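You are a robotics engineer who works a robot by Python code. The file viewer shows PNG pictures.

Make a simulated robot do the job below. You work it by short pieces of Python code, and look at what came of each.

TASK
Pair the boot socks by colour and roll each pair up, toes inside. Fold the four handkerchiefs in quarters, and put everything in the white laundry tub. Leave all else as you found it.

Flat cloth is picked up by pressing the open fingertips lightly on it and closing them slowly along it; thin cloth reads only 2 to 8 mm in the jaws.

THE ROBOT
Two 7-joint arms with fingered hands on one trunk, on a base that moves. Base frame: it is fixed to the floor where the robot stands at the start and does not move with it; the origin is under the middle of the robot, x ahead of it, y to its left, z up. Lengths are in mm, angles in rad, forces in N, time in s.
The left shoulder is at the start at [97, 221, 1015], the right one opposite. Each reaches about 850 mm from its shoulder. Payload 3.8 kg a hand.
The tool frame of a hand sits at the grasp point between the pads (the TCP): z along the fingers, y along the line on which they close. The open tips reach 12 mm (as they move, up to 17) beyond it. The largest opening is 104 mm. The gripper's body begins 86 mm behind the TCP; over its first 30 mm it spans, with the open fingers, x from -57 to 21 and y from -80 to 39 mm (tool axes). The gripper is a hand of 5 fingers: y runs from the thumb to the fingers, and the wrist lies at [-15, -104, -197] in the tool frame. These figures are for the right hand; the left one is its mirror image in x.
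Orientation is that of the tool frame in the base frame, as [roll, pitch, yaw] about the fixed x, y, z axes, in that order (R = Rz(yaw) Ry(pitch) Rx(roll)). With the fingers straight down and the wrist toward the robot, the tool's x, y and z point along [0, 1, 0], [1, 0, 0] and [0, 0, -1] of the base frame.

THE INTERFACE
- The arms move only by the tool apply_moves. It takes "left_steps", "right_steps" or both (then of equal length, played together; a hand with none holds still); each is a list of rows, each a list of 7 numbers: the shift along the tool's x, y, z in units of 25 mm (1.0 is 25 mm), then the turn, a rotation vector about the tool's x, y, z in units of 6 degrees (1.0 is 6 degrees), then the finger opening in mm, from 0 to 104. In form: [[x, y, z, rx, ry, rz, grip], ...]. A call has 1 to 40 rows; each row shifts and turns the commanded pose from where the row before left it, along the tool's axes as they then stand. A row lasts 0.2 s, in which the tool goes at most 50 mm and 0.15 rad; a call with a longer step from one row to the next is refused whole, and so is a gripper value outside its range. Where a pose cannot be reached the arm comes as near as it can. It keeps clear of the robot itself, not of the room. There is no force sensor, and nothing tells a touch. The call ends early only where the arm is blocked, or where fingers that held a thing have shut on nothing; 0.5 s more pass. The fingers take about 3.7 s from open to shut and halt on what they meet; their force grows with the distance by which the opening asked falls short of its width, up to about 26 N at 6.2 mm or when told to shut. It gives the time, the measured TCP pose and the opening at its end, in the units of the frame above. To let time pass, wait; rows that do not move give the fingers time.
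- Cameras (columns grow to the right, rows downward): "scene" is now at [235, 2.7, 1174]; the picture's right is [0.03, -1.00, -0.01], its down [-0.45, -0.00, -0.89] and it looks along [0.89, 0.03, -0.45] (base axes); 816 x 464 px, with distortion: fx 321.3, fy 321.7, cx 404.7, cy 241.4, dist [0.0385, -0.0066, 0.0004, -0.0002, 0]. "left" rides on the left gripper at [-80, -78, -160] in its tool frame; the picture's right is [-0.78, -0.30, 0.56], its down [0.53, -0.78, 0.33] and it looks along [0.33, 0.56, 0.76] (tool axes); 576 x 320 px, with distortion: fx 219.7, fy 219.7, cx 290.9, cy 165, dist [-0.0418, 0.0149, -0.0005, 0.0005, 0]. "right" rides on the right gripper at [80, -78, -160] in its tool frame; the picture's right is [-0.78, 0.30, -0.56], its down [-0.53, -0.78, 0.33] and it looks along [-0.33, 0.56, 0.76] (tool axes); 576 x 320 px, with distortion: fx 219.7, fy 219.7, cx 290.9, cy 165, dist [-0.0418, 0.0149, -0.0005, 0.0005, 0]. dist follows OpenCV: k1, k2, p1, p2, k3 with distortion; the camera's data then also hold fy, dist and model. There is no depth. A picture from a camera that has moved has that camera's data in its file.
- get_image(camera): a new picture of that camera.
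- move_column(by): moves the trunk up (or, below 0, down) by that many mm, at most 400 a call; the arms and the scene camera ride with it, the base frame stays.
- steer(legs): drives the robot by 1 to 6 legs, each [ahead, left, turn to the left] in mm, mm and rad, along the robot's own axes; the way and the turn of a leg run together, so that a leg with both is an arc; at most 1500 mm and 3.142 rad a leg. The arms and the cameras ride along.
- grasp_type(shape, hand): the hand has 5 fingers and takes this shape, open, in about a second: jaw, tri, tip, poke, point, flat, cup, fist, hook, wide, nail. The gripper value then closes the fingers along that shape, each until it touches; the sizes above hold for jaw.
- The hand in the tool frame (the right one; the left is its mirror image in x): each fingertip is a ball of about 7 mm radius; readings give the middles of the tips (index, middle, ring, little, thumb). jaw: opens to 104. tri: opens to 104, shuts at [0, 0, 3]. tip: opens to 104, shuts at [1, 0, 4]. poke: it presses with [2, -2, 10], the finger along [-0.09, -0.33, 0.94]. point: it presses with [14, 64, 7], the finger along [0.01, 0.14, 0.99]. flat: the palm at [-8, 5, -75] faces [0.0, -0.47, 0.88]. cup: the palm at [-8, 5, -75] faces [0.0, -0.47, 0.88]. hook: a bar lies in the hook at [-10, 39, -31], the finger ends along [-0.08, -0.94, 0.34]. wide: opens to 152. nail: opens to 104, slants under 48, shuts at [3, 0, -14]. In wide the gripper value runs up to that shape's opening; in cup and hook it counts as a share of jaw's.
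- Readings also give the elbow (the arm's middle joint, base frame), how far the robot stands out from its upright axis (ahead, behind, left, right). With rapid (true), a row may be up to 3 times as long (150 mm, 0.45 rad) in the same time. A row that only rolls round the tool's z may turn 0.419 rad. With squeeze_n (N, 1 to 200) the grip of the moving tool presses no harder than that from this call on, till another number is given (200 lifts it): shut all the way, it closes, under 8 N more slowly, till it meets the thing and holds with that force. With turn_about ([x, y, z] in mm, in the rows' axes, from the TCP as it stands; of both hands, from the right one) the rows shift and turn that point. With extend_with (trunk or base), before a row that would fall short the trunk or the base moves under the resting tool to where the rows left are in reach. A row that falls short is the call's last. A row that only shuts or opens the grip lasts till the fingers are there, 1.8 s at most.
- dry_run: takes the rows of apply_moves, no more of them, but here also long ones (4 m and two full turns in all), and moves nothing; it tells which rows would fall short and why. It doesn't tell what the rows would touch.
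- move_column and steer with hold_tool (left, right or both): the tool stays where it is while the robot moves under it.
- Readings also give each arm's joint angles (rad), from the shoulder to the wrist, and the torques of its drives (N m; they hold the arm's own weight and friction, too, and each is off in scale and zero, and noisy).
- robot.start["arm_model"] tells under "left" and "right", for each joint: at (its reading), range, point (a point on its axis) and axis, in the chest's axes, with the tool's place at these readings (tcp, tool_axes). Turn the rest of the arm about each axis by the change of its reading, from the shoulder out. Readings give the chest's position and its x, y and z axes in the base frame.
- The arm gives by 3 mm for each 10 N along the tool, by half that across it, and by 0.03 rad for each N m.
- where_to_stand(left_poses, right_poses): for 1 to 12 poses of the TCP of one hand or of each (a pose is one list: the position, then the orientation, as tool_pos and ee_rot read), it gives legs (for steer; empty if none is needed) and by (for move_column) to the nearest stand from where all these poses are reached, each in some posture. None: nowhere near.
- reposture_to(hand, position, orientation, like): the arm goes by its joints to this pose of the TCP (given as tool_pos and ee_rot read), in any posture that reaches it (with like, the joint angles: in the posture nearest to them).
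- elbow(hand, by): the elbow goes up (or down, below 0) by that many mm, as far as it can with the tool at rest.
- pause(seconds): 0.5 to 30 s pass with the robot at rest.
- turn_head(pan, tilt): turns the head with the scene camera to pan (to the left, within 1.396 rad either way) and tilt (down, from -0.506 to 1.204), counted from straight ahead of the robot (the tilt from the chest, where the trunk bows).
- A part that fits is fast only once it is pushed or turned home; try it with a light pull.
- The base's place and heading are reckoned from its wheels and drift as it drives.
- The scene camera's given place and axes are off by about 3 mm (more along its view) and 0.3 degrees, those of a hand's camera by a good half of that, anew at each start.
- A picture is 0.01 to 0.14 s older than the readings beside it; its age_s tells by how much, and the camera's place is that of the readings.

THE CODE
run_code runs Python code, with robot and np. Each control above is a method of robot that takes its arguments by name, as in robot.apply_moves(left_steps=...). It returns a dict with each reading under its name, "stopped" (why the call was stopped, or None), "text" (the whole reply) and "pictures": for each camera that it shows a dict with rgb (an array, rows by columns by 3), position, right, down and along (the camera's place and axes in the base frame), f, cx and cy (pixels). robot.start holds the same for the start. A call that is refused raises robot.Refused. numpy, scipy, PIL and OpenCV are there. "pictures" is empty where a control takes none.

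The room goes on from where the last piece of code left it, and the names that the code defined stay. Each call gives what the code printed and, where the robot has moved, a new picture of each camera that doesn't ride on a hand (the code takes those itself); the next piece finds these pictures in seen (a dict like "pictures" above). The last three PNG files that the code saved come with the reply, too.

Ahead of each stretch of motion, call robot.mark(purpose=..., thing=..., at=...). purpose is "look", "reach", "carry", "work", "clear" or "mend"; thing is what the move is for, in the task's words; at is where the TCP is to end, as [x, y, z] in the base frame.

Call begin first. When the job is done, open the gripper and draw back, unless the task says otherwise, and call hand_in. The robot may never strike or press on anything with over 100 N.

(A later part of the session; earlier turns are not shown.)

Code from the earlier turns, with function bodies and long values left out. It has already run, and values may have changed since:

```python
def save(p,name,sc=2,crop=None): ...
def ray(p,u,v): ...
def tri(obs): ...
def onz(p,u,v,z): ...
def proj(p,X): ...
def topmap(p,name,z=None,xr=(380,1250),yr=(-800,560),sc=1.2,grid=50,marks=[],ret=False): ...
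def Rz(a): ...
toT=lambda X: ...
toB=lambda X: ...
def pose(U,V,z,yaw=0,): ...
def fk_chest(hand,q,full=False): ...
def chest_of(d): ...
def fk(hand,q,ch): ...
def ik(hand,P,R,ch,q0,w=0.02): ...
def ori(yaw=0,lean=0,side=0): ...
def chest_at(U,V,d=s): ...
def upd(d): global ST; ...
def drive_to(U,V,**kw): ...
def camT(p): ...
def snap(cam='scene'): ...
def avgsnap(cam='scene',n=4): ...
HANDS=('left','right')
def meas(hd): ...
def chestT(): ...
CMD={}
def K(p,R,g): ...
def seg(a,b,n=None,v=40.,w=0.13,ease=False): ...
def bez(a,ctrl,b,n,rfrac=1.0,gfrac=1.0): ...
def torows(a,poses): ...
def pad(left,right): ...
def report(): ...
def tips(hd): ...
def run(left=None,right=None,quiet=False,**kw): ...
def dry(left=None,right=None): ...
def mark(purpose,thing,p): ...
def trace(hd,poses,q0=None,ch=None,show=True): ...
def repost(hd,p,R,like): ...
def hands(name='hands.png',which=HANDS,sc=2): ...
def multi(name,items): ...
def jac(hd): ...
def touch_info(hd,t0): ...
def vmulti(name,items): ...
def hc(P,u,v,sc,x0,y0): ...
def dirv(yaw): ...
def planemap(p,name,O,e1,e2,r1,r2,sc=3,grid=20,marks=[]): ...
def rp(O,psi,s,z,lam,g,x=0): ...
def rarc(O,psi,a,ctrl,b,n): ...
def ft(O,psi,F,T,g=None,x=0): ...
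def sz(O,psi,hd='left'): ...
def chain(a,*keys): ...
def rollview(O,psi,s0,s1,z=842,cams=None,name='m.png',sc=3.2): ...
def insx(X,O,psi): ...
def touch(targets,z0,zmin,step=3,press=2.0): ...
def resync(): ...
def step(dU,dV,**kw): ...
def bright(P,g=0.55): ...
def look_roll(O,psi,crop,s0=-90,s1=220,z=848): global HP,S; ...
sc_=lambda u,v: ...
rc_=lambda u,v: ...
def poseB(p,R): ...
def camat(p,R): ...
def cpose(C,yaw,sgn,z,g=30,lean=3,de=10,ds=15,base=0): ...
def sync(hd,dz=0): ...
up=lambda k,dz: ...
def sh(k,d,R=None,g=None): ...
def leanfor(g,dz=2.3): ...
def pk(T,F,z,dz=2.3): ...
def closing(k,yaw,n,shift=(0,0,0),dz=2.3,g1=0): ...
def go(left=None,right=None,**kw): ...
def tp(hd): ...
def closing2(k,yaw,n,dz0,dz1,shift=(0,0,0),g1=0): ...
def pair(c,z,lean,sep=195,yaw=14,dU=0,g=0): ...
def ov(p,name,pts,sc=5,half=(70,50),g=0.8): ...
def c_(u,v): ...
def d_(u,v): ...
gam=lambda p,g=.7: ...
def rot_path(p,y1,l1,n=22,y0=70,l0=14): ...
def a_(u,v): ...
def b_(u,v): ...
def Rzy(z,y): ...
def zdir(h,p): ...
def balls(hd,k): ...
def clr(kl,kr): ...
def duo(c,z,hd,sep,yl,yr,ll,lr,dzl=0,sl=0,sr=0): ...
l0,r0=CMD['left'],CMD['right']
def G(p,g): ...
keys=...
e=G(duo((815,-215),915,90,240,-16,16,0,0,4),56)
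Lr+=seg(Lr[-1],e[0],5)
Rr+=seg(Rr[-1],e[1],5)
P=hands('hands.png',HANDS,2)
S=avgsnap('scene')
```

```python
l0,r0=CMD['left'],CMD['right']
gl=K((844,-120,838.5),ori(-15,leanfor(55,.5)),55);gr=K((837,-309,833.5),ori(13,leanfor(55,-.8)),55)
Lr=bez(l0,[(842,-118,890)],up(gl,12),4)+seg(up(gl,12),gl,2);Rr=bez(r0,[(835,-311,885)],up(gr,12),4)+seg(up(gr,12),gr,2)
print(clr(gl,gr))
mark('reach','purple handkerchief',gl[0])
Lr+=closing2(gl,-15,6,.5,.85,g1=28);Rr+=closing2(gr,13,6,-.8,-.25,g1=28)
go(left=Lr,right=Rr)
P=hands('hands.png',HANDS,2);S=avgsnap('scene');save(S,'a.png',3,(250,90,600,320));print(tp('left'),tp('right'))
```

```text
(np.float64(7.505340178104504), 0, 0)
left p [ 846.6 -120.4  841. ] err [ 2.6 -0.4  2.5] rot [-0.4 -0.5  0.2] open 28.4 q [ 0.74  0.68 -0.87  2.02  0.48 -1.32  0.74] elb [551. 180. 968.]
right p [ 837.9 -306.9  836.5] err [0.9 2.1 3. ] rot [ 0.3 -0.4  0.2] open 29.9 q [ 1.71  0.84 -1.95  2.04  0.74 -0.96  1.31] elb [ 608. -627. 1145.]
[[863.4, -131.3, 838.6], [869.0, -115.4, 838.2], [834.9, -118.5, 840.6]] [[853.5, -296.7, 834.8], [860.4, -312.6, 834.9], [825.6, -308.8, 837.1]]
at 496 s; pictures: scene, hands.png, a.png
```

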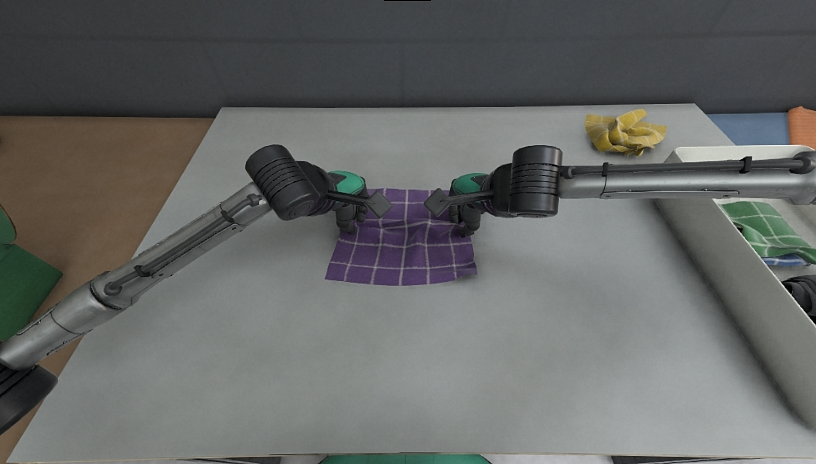

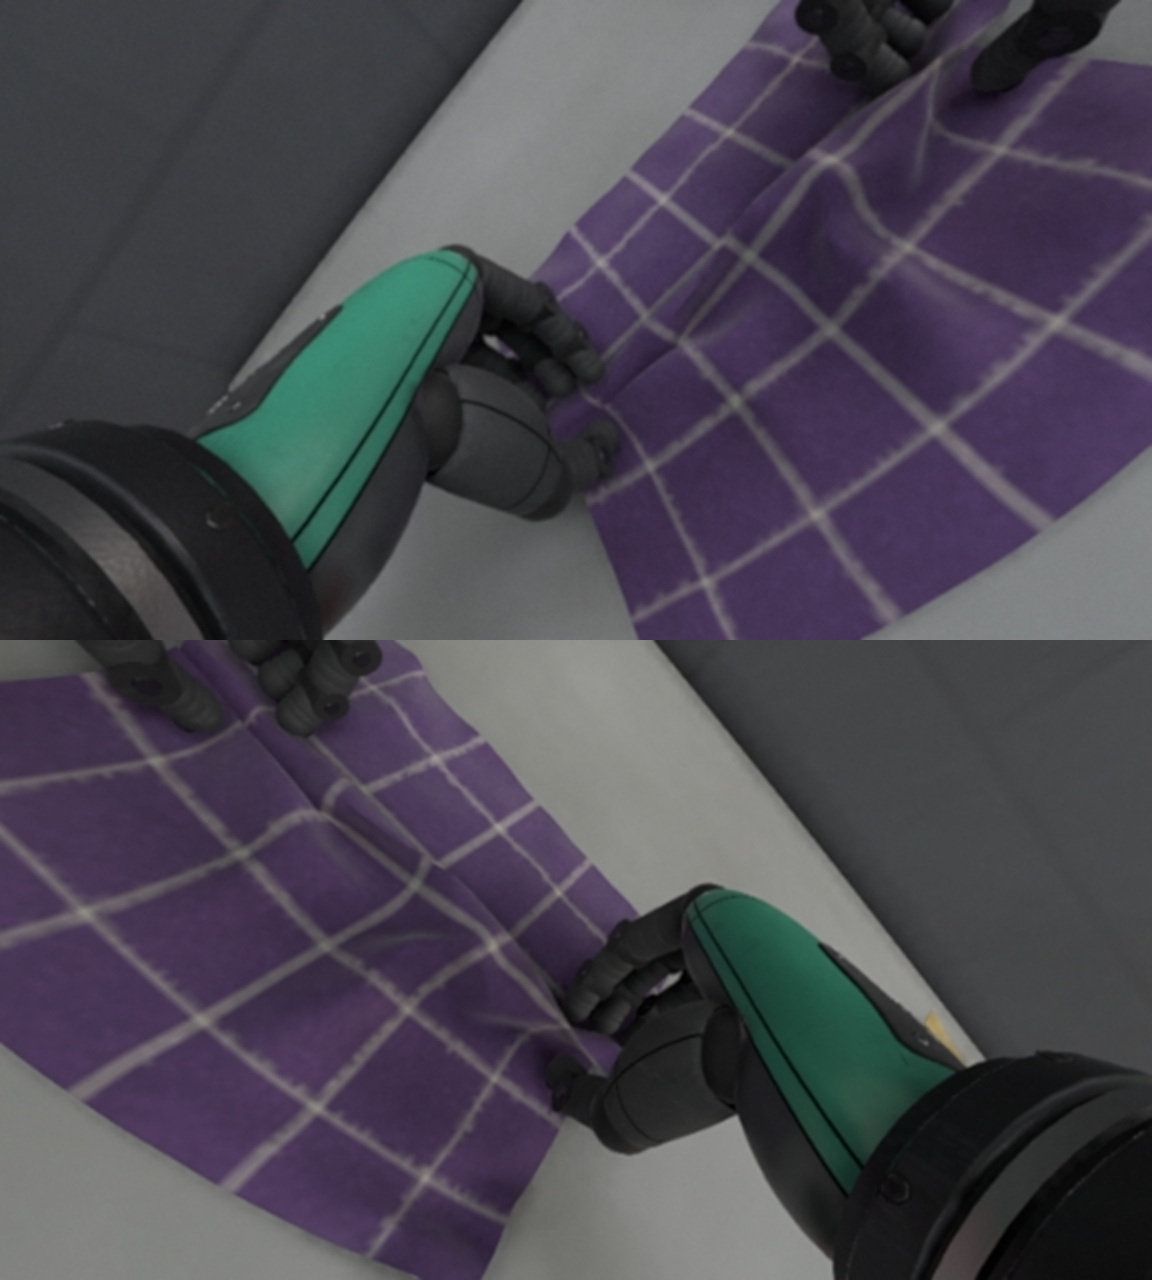

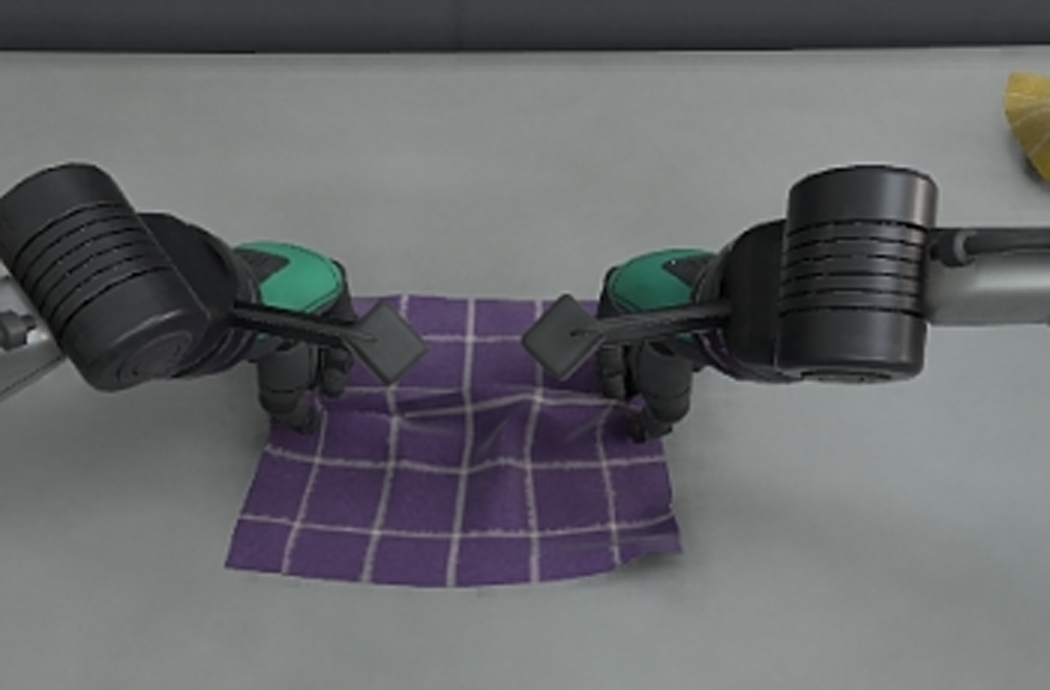

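```python
PR=avgsnap('right',8);PL=avgsnap('left',8)
save(gam(PR,.6),'a.png',7,(50,0,230,140));save(gam(PL,.6),'b.png',7,(260,90,420,260))
```

```text
at 496 s; pictures: a.png, b.png
```

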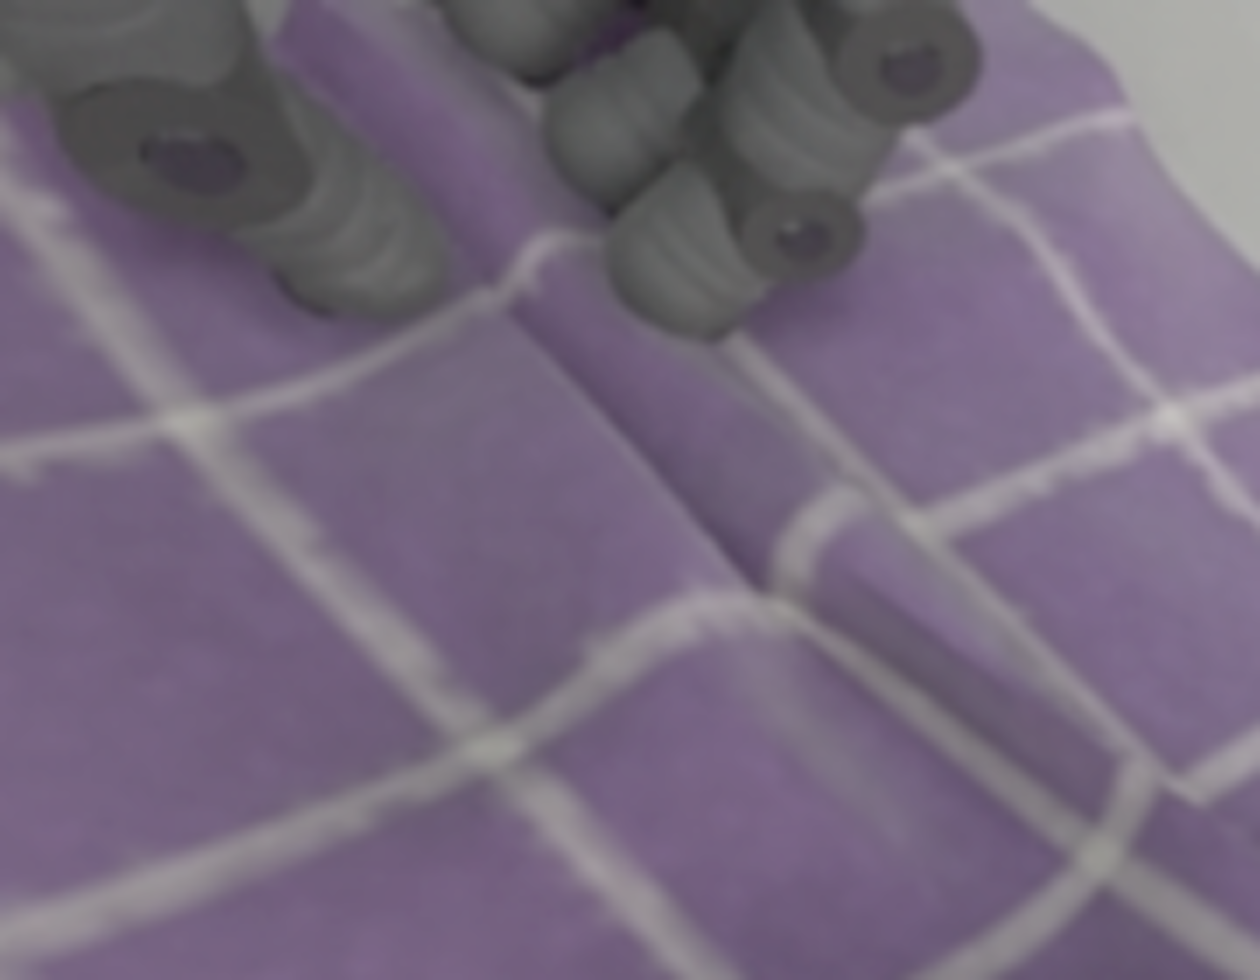

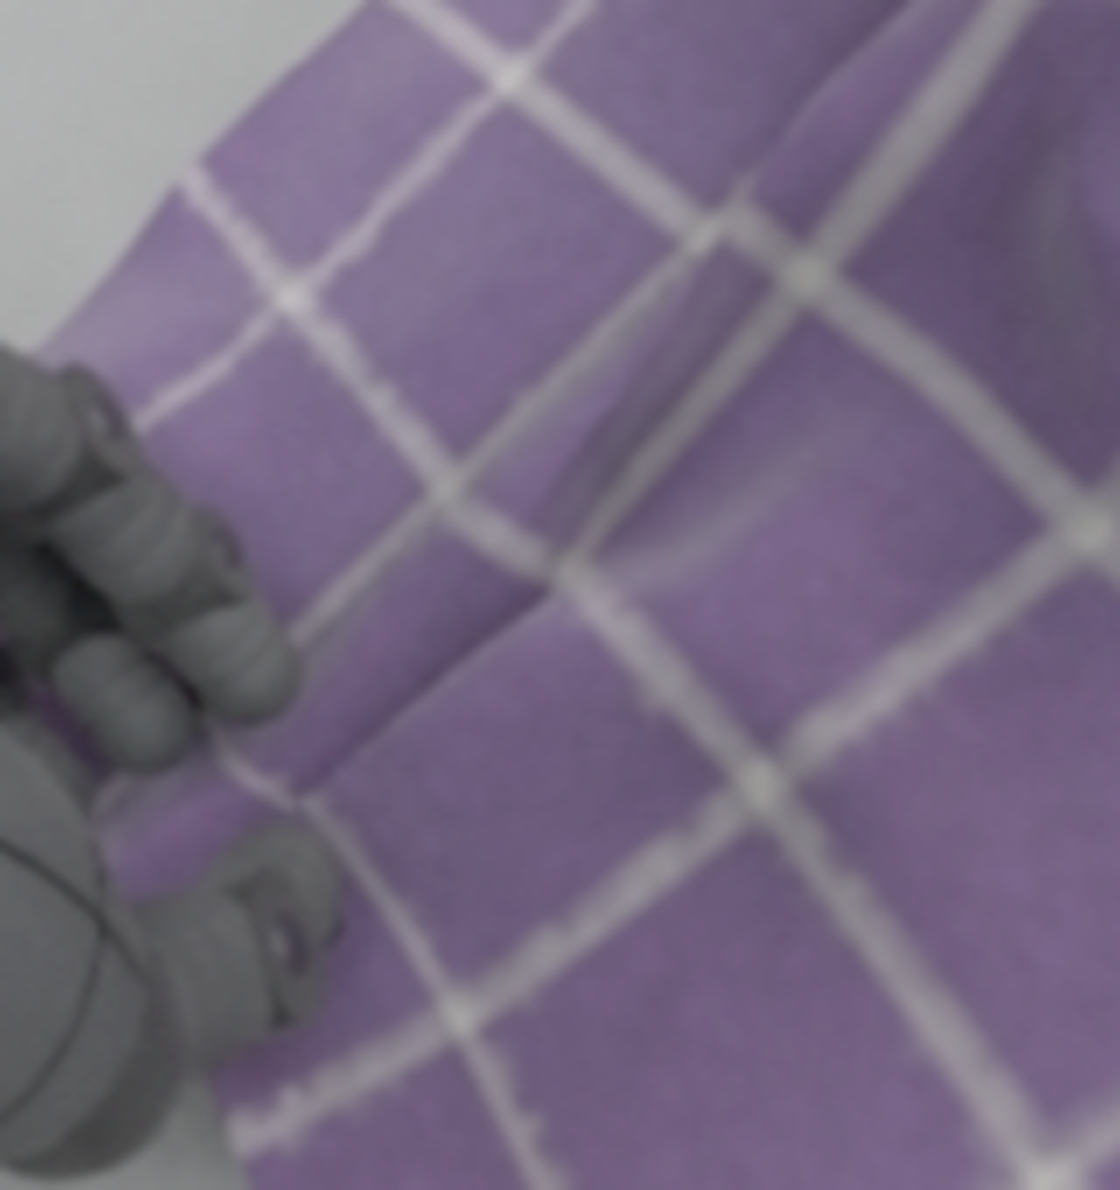

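```python
l0,r0=CMD['left'],CMD['right']
Rr=closing2(r0,13,6,-.25,.3,g1=0);Rr+=[Rr[-1]]*2
Rr+=seg(Rr[-1],sh(Rr[-1],(0,3,34)),3)
Lr=closing2(l0,-15,7,.85,.5,g1=54);Lr+=[Lr[-1]]*4
Lr+=closing2(Lr[-1],-15,6,.5,.85,g1=30)
mark('mend','purple handkerchief',Lr[-1][0])
go(left=Lr,right=Rr)
P=hands('hands.png',HANDS,2);S=avgsnap('scene');save(S,'a.png',3,(250,90,600,320));print(tp('left'),tp('right'))
```

```text
left p [ 846.5 -120.9  841.8] err [ 2.5 -0.9  3.3] rot [-0.2 -0.5  0.1] open 23.0 q [ 0.74  0.68 -0.87  2.03  0.48 -1.32  0.74] elb [551. 180. 968.]
right p [ 837.  -306.   868.2] err [-0.  -0.   0.7] rot [ 0.2 -0.1 -0.2] open 5.8 q [ 1.78  0.86 -1.93  2.09  0.79 -1.    1.3 ] elb [ 604. -631. 1159.]
[[861.7, -132.0, 838.7], [869.0, -114.8, 838.7], [833.7, -118.8, 839.7]] [[844.2, -297.9, 865.4], [846.3, -315.4, 865.7], [833.0, -305.6, 867.5]]
at 501 s; pictures: scene, hands.png, a.png
```

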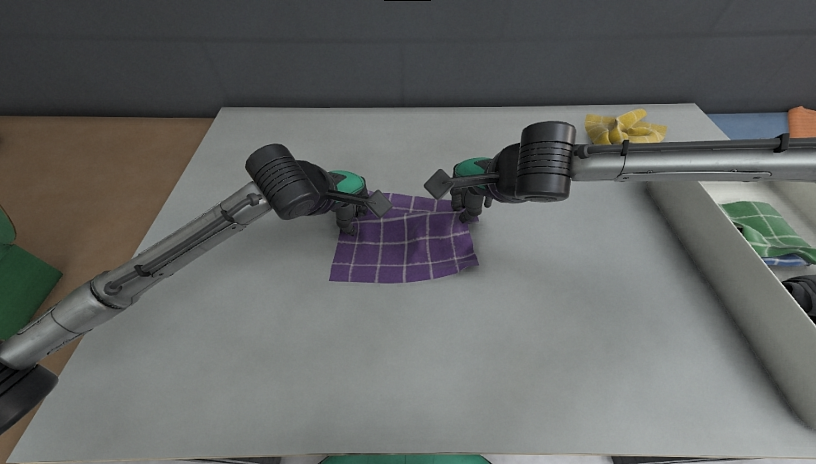

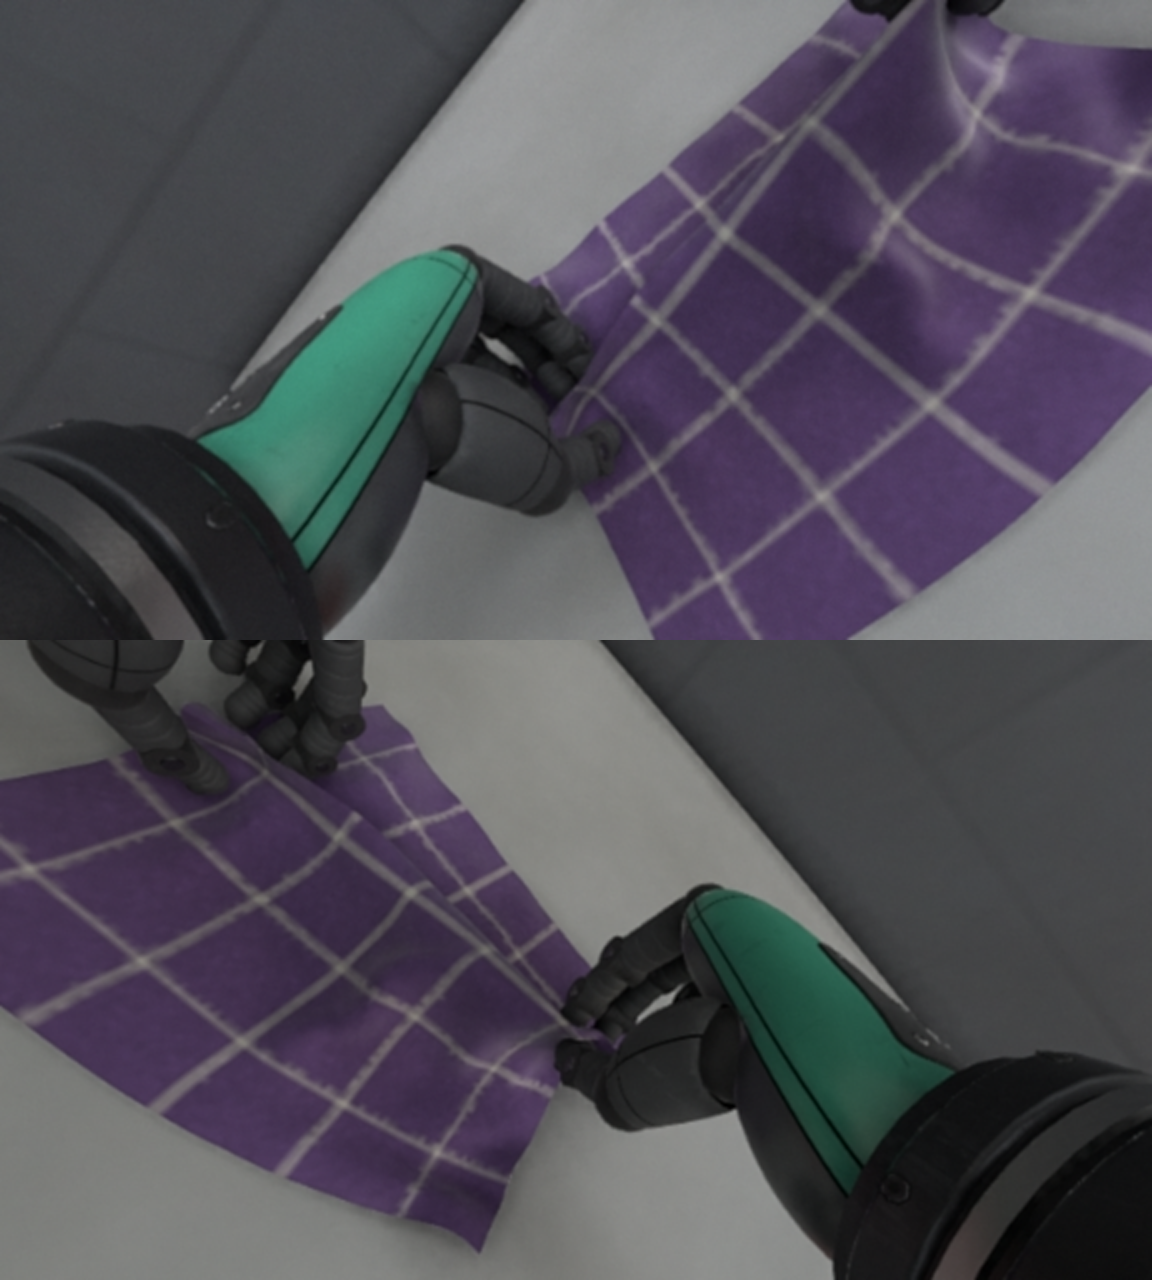

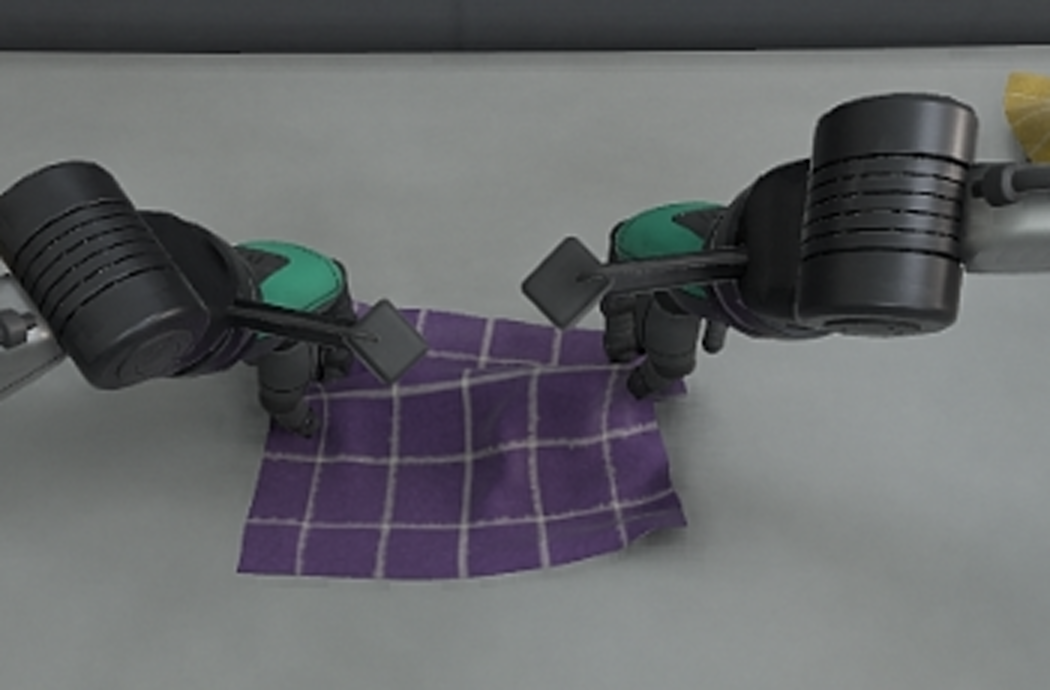

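```python
l0,r0=CMD['left'],CMD['right']
Lr=closing2(l0,-15,6,.85,1.2,g1=0);Lr+=[Lr[-1]]*2;Rr=[r0]*8
def duo2(c,z,sep=188,lean=0,g=0,dU=3,yl=-15,yr=14,dzl=4):
    return K((c[0]+dU,c[1]+sep/2,z+dzl),ori(yl,lean),g),K((c[0]-dU,c[1]-sep/2,z),ori(yr,lean),g)
ks=[(duo2((841,-214),876,188),3),(duo2((880,-214),975,189,8),6)]
Lr+=chain(Lr[-1],*[(k[0],n) for k,n in ks]);Rr+=chain(Rr[-1],*[(k[1],n) for k,n in ks])
mark('work','purple handkerchief',Lr[-1][0])
go(left=Lr,right=Rr)
P=hands('hands.png',HANDS,2);S=avgsnap('scene');save(S,'a.png',3,(250,60,600,290))
```

```text
left p [ 884.2 -119.2  978.1] err [ 1.2  0.3 -0.9] rot [ 0.1 -0.   0.1] open 9.7 q [ 0.98  0.63 -0.75  2.04  0.62 -1.49  0.68] elb [ 596.  171. 1008.]
right p [ 877.5 -308.4  975.2] err [0.5 0.1 0.2] rot [0.1 0.  0. ] open 5.8 q [ 1.93  0.9  -1.81  2.07  0.96 -1.02  1.15] elb [ 592. -639. 1194.]
at 505 s; pictures: scene, hands.png, a.png
```

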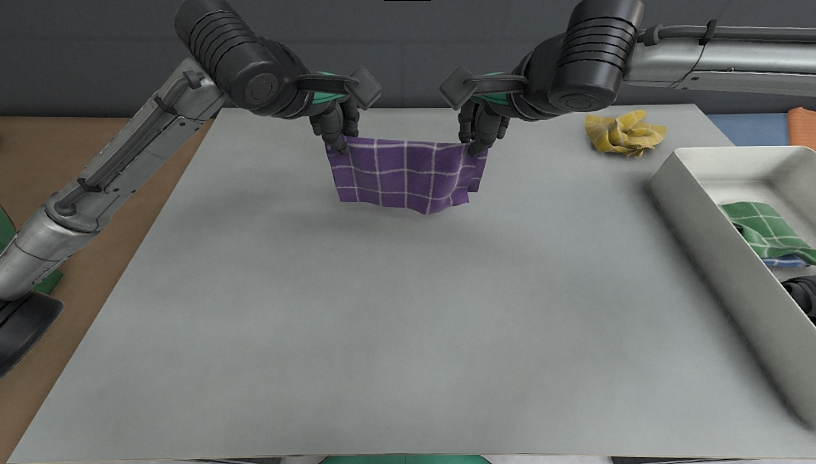

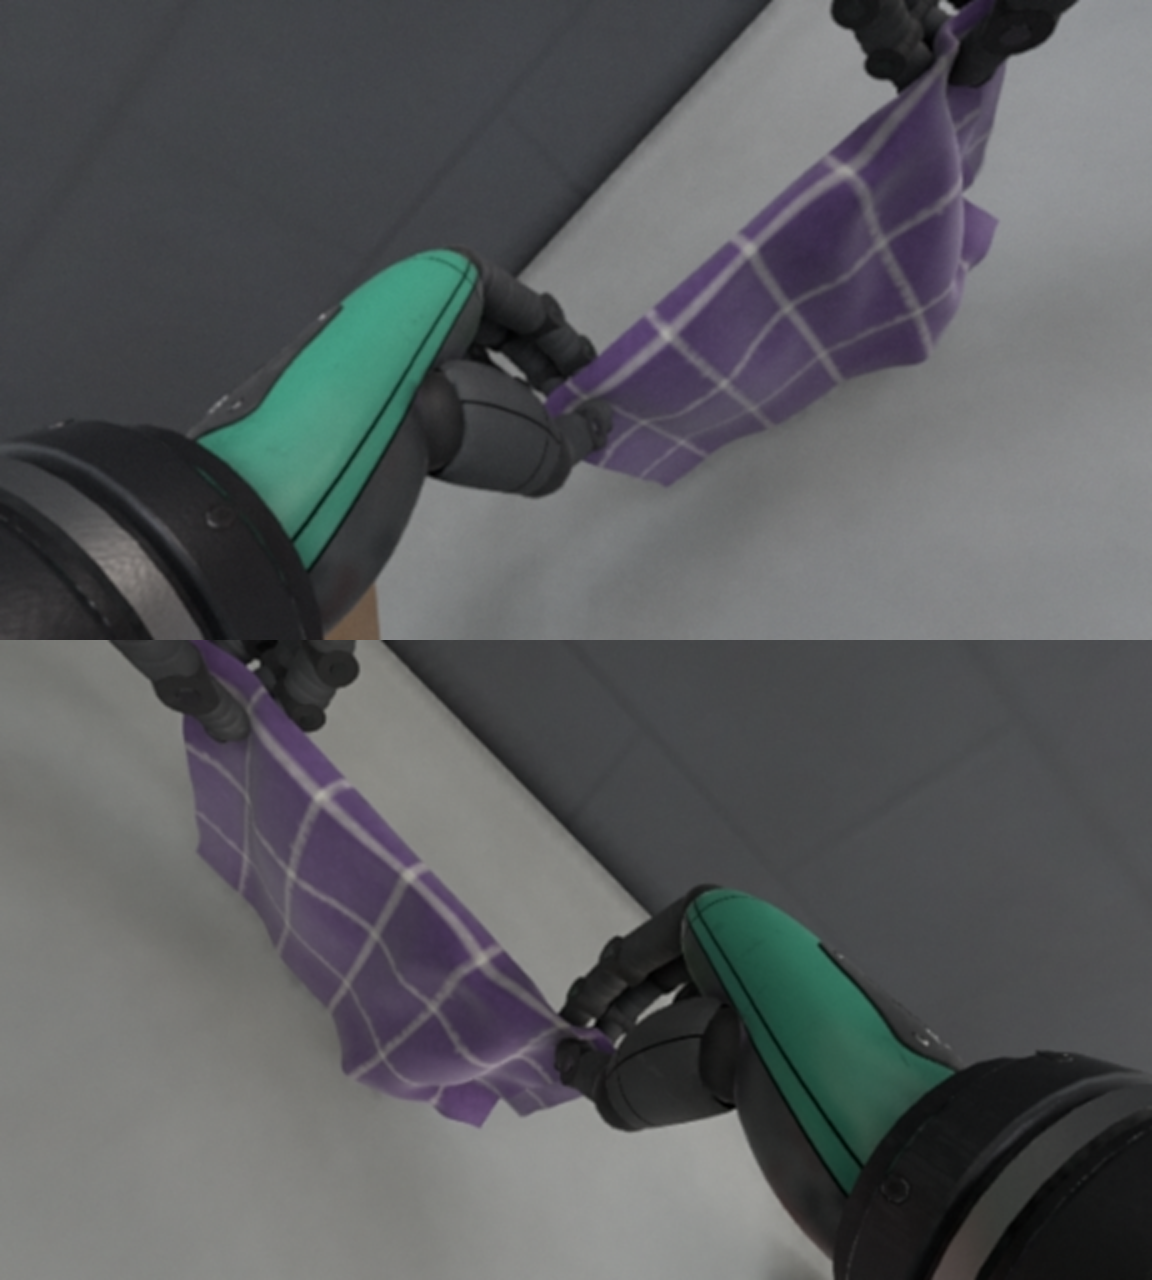

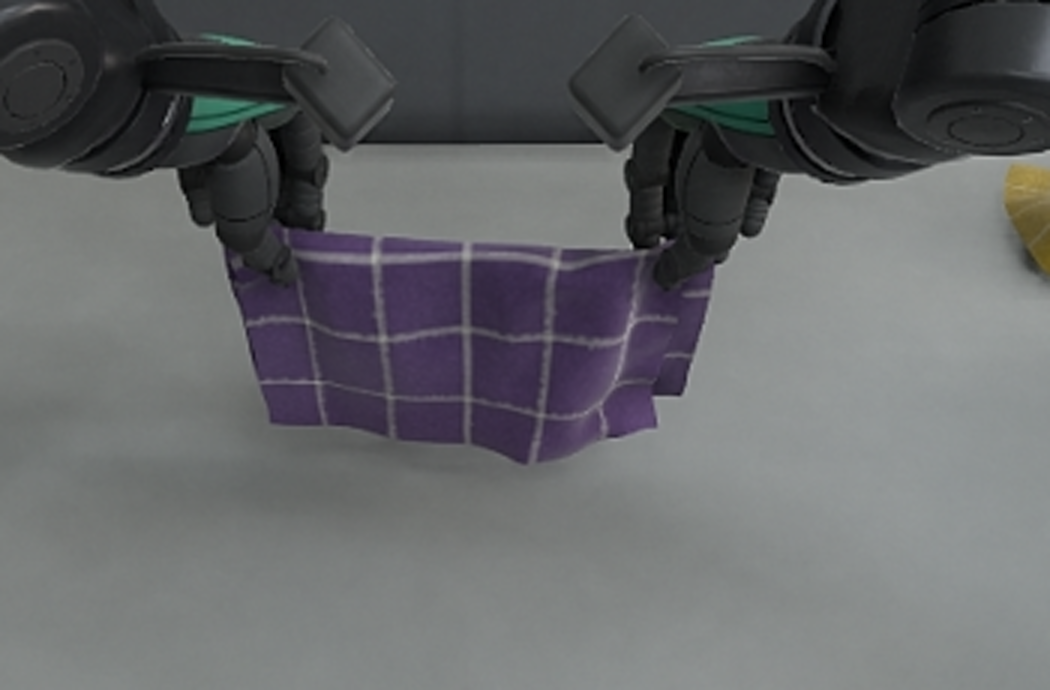

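```python
l0,r0=CMD['left'],CMD['right']
ks=[(duo2((960,-214),960,190,14,yl=-13,yr=12),3),(duo2((958,-214),932,190,18,yl=-13,yr=12),2),(duo2((925,-214),900,190,24,yl=-13,yr=12),3),(duo2((870,-214),872,190,30,yl=-13,yr=12),3),(duo2((805,-214),848,190,34,yl=-13,yr=12),4)]
Lr=chain(l0,*[(k[0],n) for k,n in ks]);Rr=chain(r0,*[(k[1],n) for k,n in ks]);print(len(Lr),len(Rr),[round(clr(a,b)[0]) for a,b in zip(Lr,Rr)])
mark('work','purple handkerchief',Lr[-1][0])
go(left=Lr,right=Rr)
P=hands('hands.png',HANDS,2);S=avgsnap('scene');save(S,'a.png',3,(250,90,600,320))
```

```text
15 15 [21, 20, 20, 22, 24, 26, 28, 30, 32, 33, 35, 36, 36, 37, 38]
left p [ 809.1 -118.9  851. ] err [ 1.1  0.1 -1. ] rot [-0.4 -0.1 -0.2] open 9.7 q [ 0.23  0.83 -0.8   2.3  -0.43 -0.9   1.16] elb [439. 215. 946.]
right p [ 801.2 -308.6  848.5] err [-0.8  0.4  0.5] rot [ 0.1 -0.1 -0.1] open 5.8 q [ 1.33  1.02 -1.96  2.31 -0.43 -1.16  1.82] elb [ 552. -662. 1081.]
at 509 s; pictures: scene, hands.png, a.png
```

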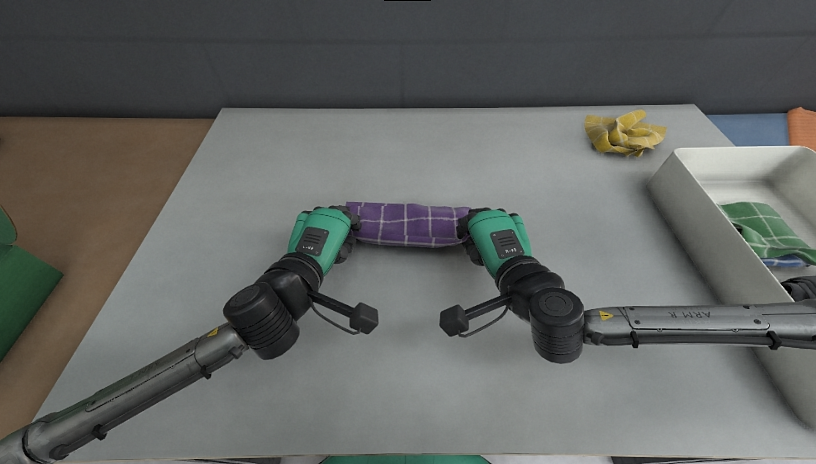

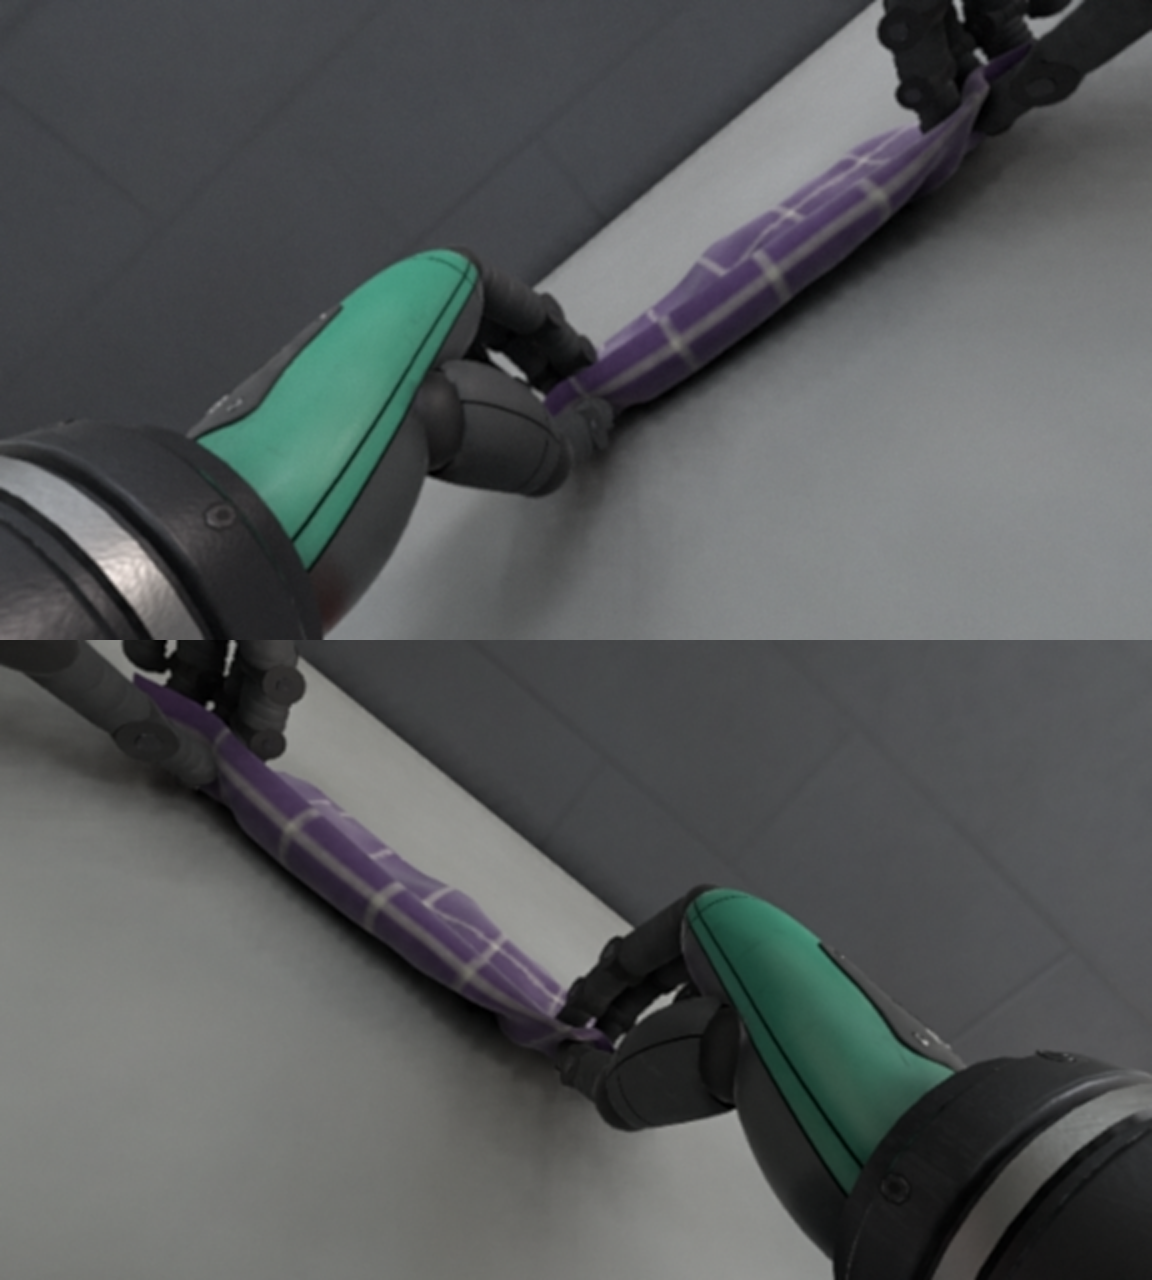

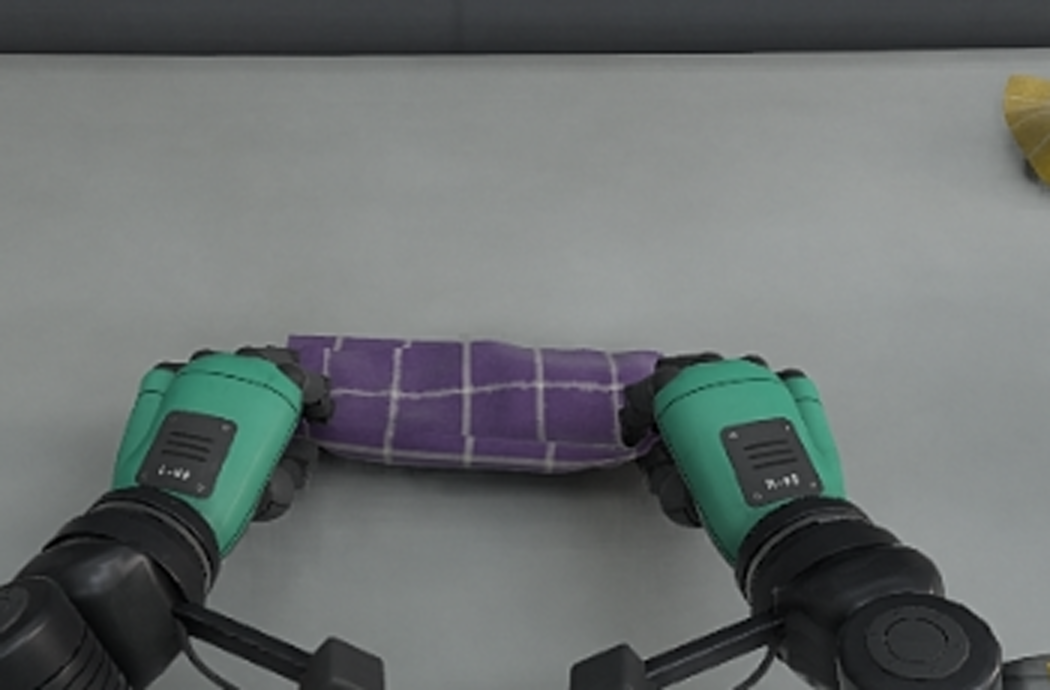

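```python
l0,r0=CMD['left'],CMD['right']
ks=[(duo2((797,-214),845,192,8,32,yl=-14,yr=13),6),(duo2((772,-214),845,196,-4,32,yl=-15,yr=14),3),(duo2((778,-214),890,204,-2,36,yl=-18,yr=18),3)]
Lr=chain(l0,*[(k[0],n) for k,n in ks]);Rr=chain(r0,*[(k[1],n) for k,n in ks])
Le=K((850,10,935),ori(-40,0),46);Re=K((838,-222,905),ori(90,0),50)
Lr+=bez(Lr[-1],[(800,-40,930)],Le,10,rfrac=.7);Rr+=bez(Rr[-1],[(800,-300,925)],Re,10)
print(len(Lr),len(Rr),[round(clr(a,b)[0]) for a,b in zip(Lr,Rr)])
mark('clear','purple handkerchief',Re[0])
go(left=Lr,right=Rr)
P=hands('hands.png',HANDS,2);S=avgsnap('scene');save(S,'a.png',3,(250,90,600,320))
topmap(P['right'],'b.png',832,(740,950),(-370,-60),3.2,20)
```

```text
22 22 [36, 33, 30, 27, 23, 19, 17, 14, 11, 18, 25, 33, 58, 83, 107, 130, 150, 148, 146, 145, 144, 144]
left p [851.6  10.  933.8] err [ 1.6  0.  -1.2] rot [-0.  -0.2 -0.2] open 46.1 q [ 0.72  1.   -0.47  1.97  1.24 -1.27 -0.07] elb [ 513.  253. 1029.]
right p [ 838.3 -221.9  905.1] err [0.3 0.1 0.1] rot [0.2 0.1 0.2] open 49.0 q [ 1.66  0.63 -1.66  1.6   1.97 -0.95 -0.77] elb [ 645. -577. 1141.]
at 514 s; pictures: scene, hands.png, a.png, b.png
```

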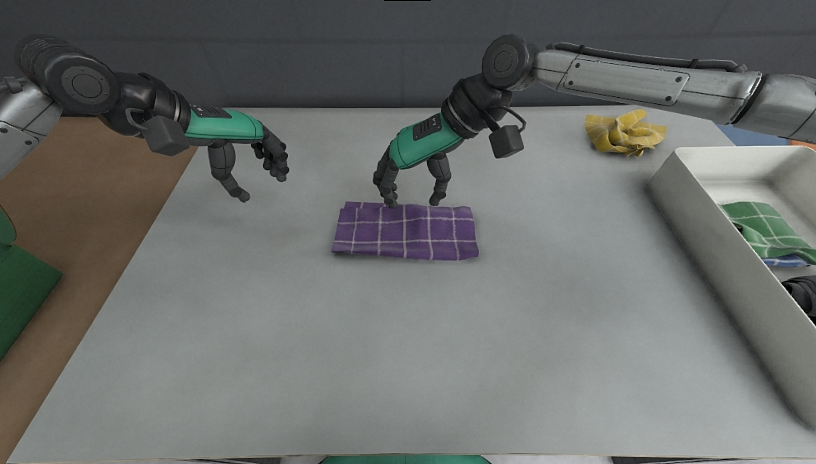

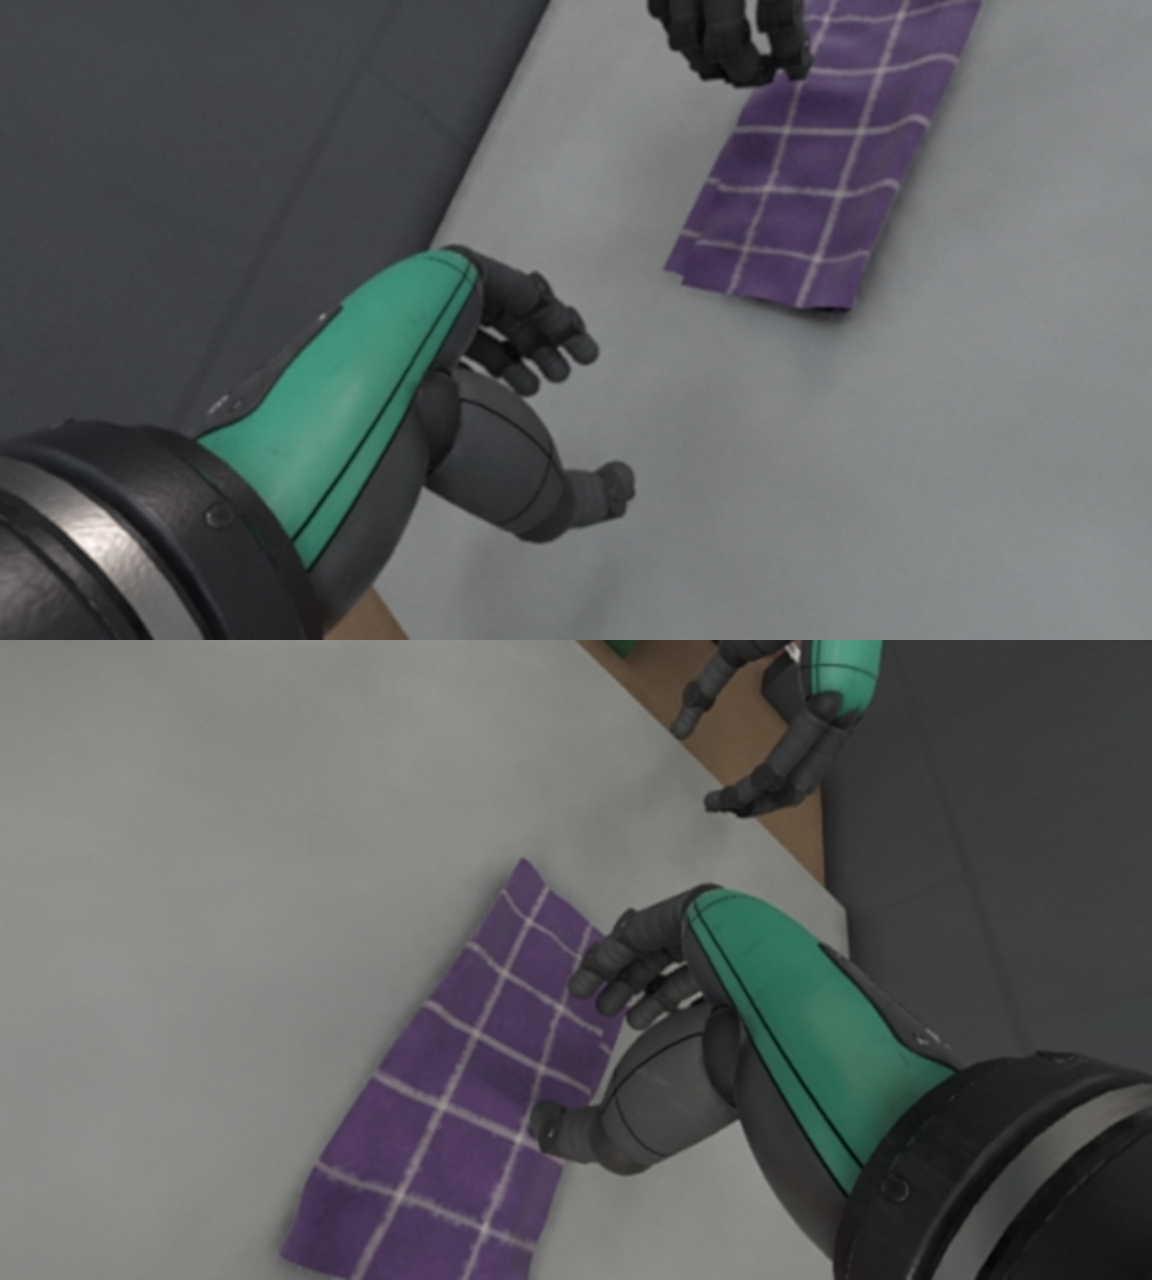

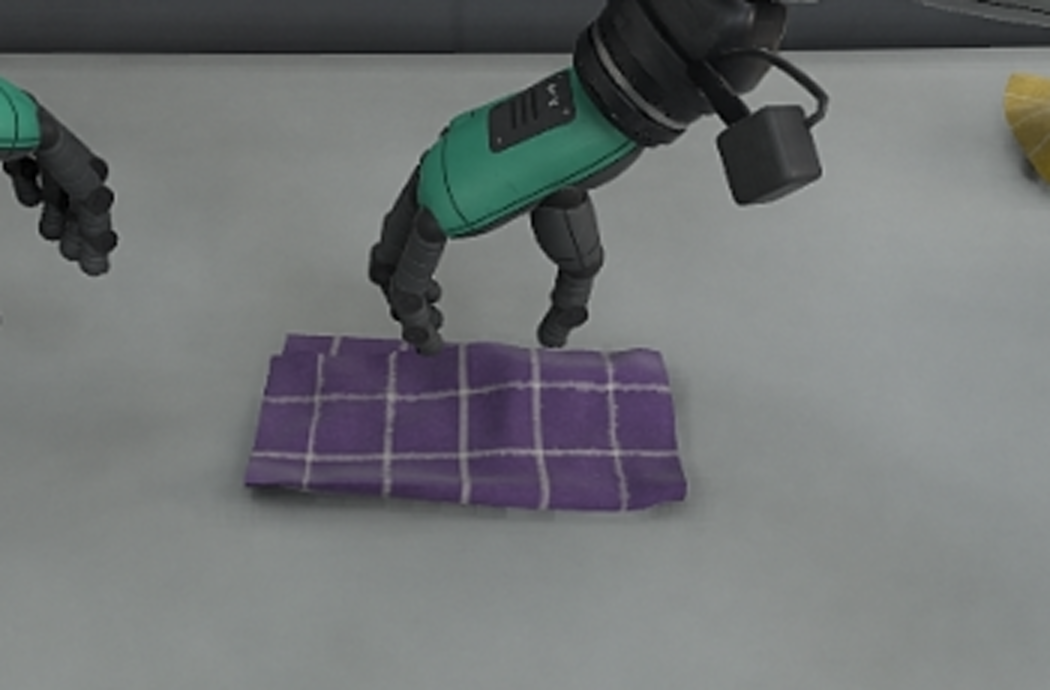

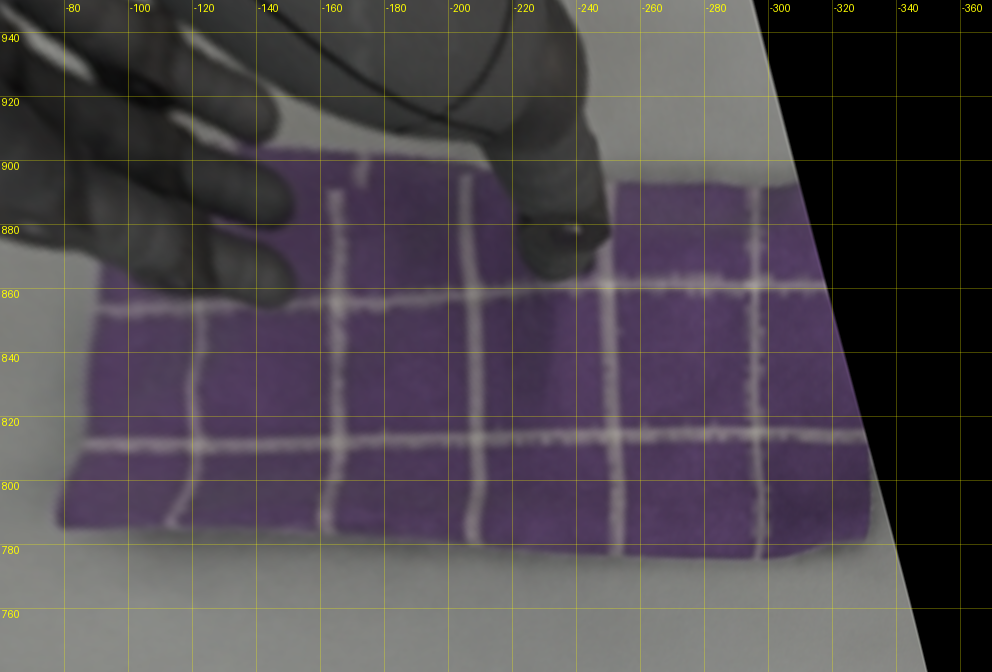

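```python
r0=CMD['right']
gr=K((833,-210,834),ori(90,leanfor(50,-.3)),50)
Rr=bez(r0,[(833,-211,880)],up(gr,13),3)+seg(up(gr,13),gr,2)+closing2(gr,90,6,-.3,.1,g1=24)
mark('work','purple handkerchief',gr[0])
go(right=Rr)
P={a:avgsnap(a,3) for a in HANDS};S=avgsnap('scene')
T=tips('right');print(tp('right'))
print(ov(S,'a.png',T,7,(80,50)),ov(P['right'],'b.png',T,6,(90,70)),ov(P['left'],'c.png',T,6,(90,70)))
```

```text
left p [851.4  10.2 933.6] err [ 1.4  0.2 -1.4] rot [-0.  -0.2 -0.2] open 46.1 q [ 0.72  1.   -0.47  1.97  1.24 -1.27 -0.06] elb [ 513.  253. 1029.]
right p [ 834.  -209.3  835.6] err [1.  0.7 1.6] rot [ 0.1 -0.2  0.1] open 22.3 q [ 1.55  0.58 -1.71  1.55  1.91 -0.83 -0.81] elb [ 649. -565. 1111.]
[[827.5, -195.3, 834.0], [845.5, -192.9, 834.3], [833.4, -219.5, 835.2]]
(np.int64(318), np.int64(174)) (np.int64(212), np.int64(131)) (np.int64(310), np.int64(1))
at 518 s; pictures: scene, a.png, b.png, c.png
```

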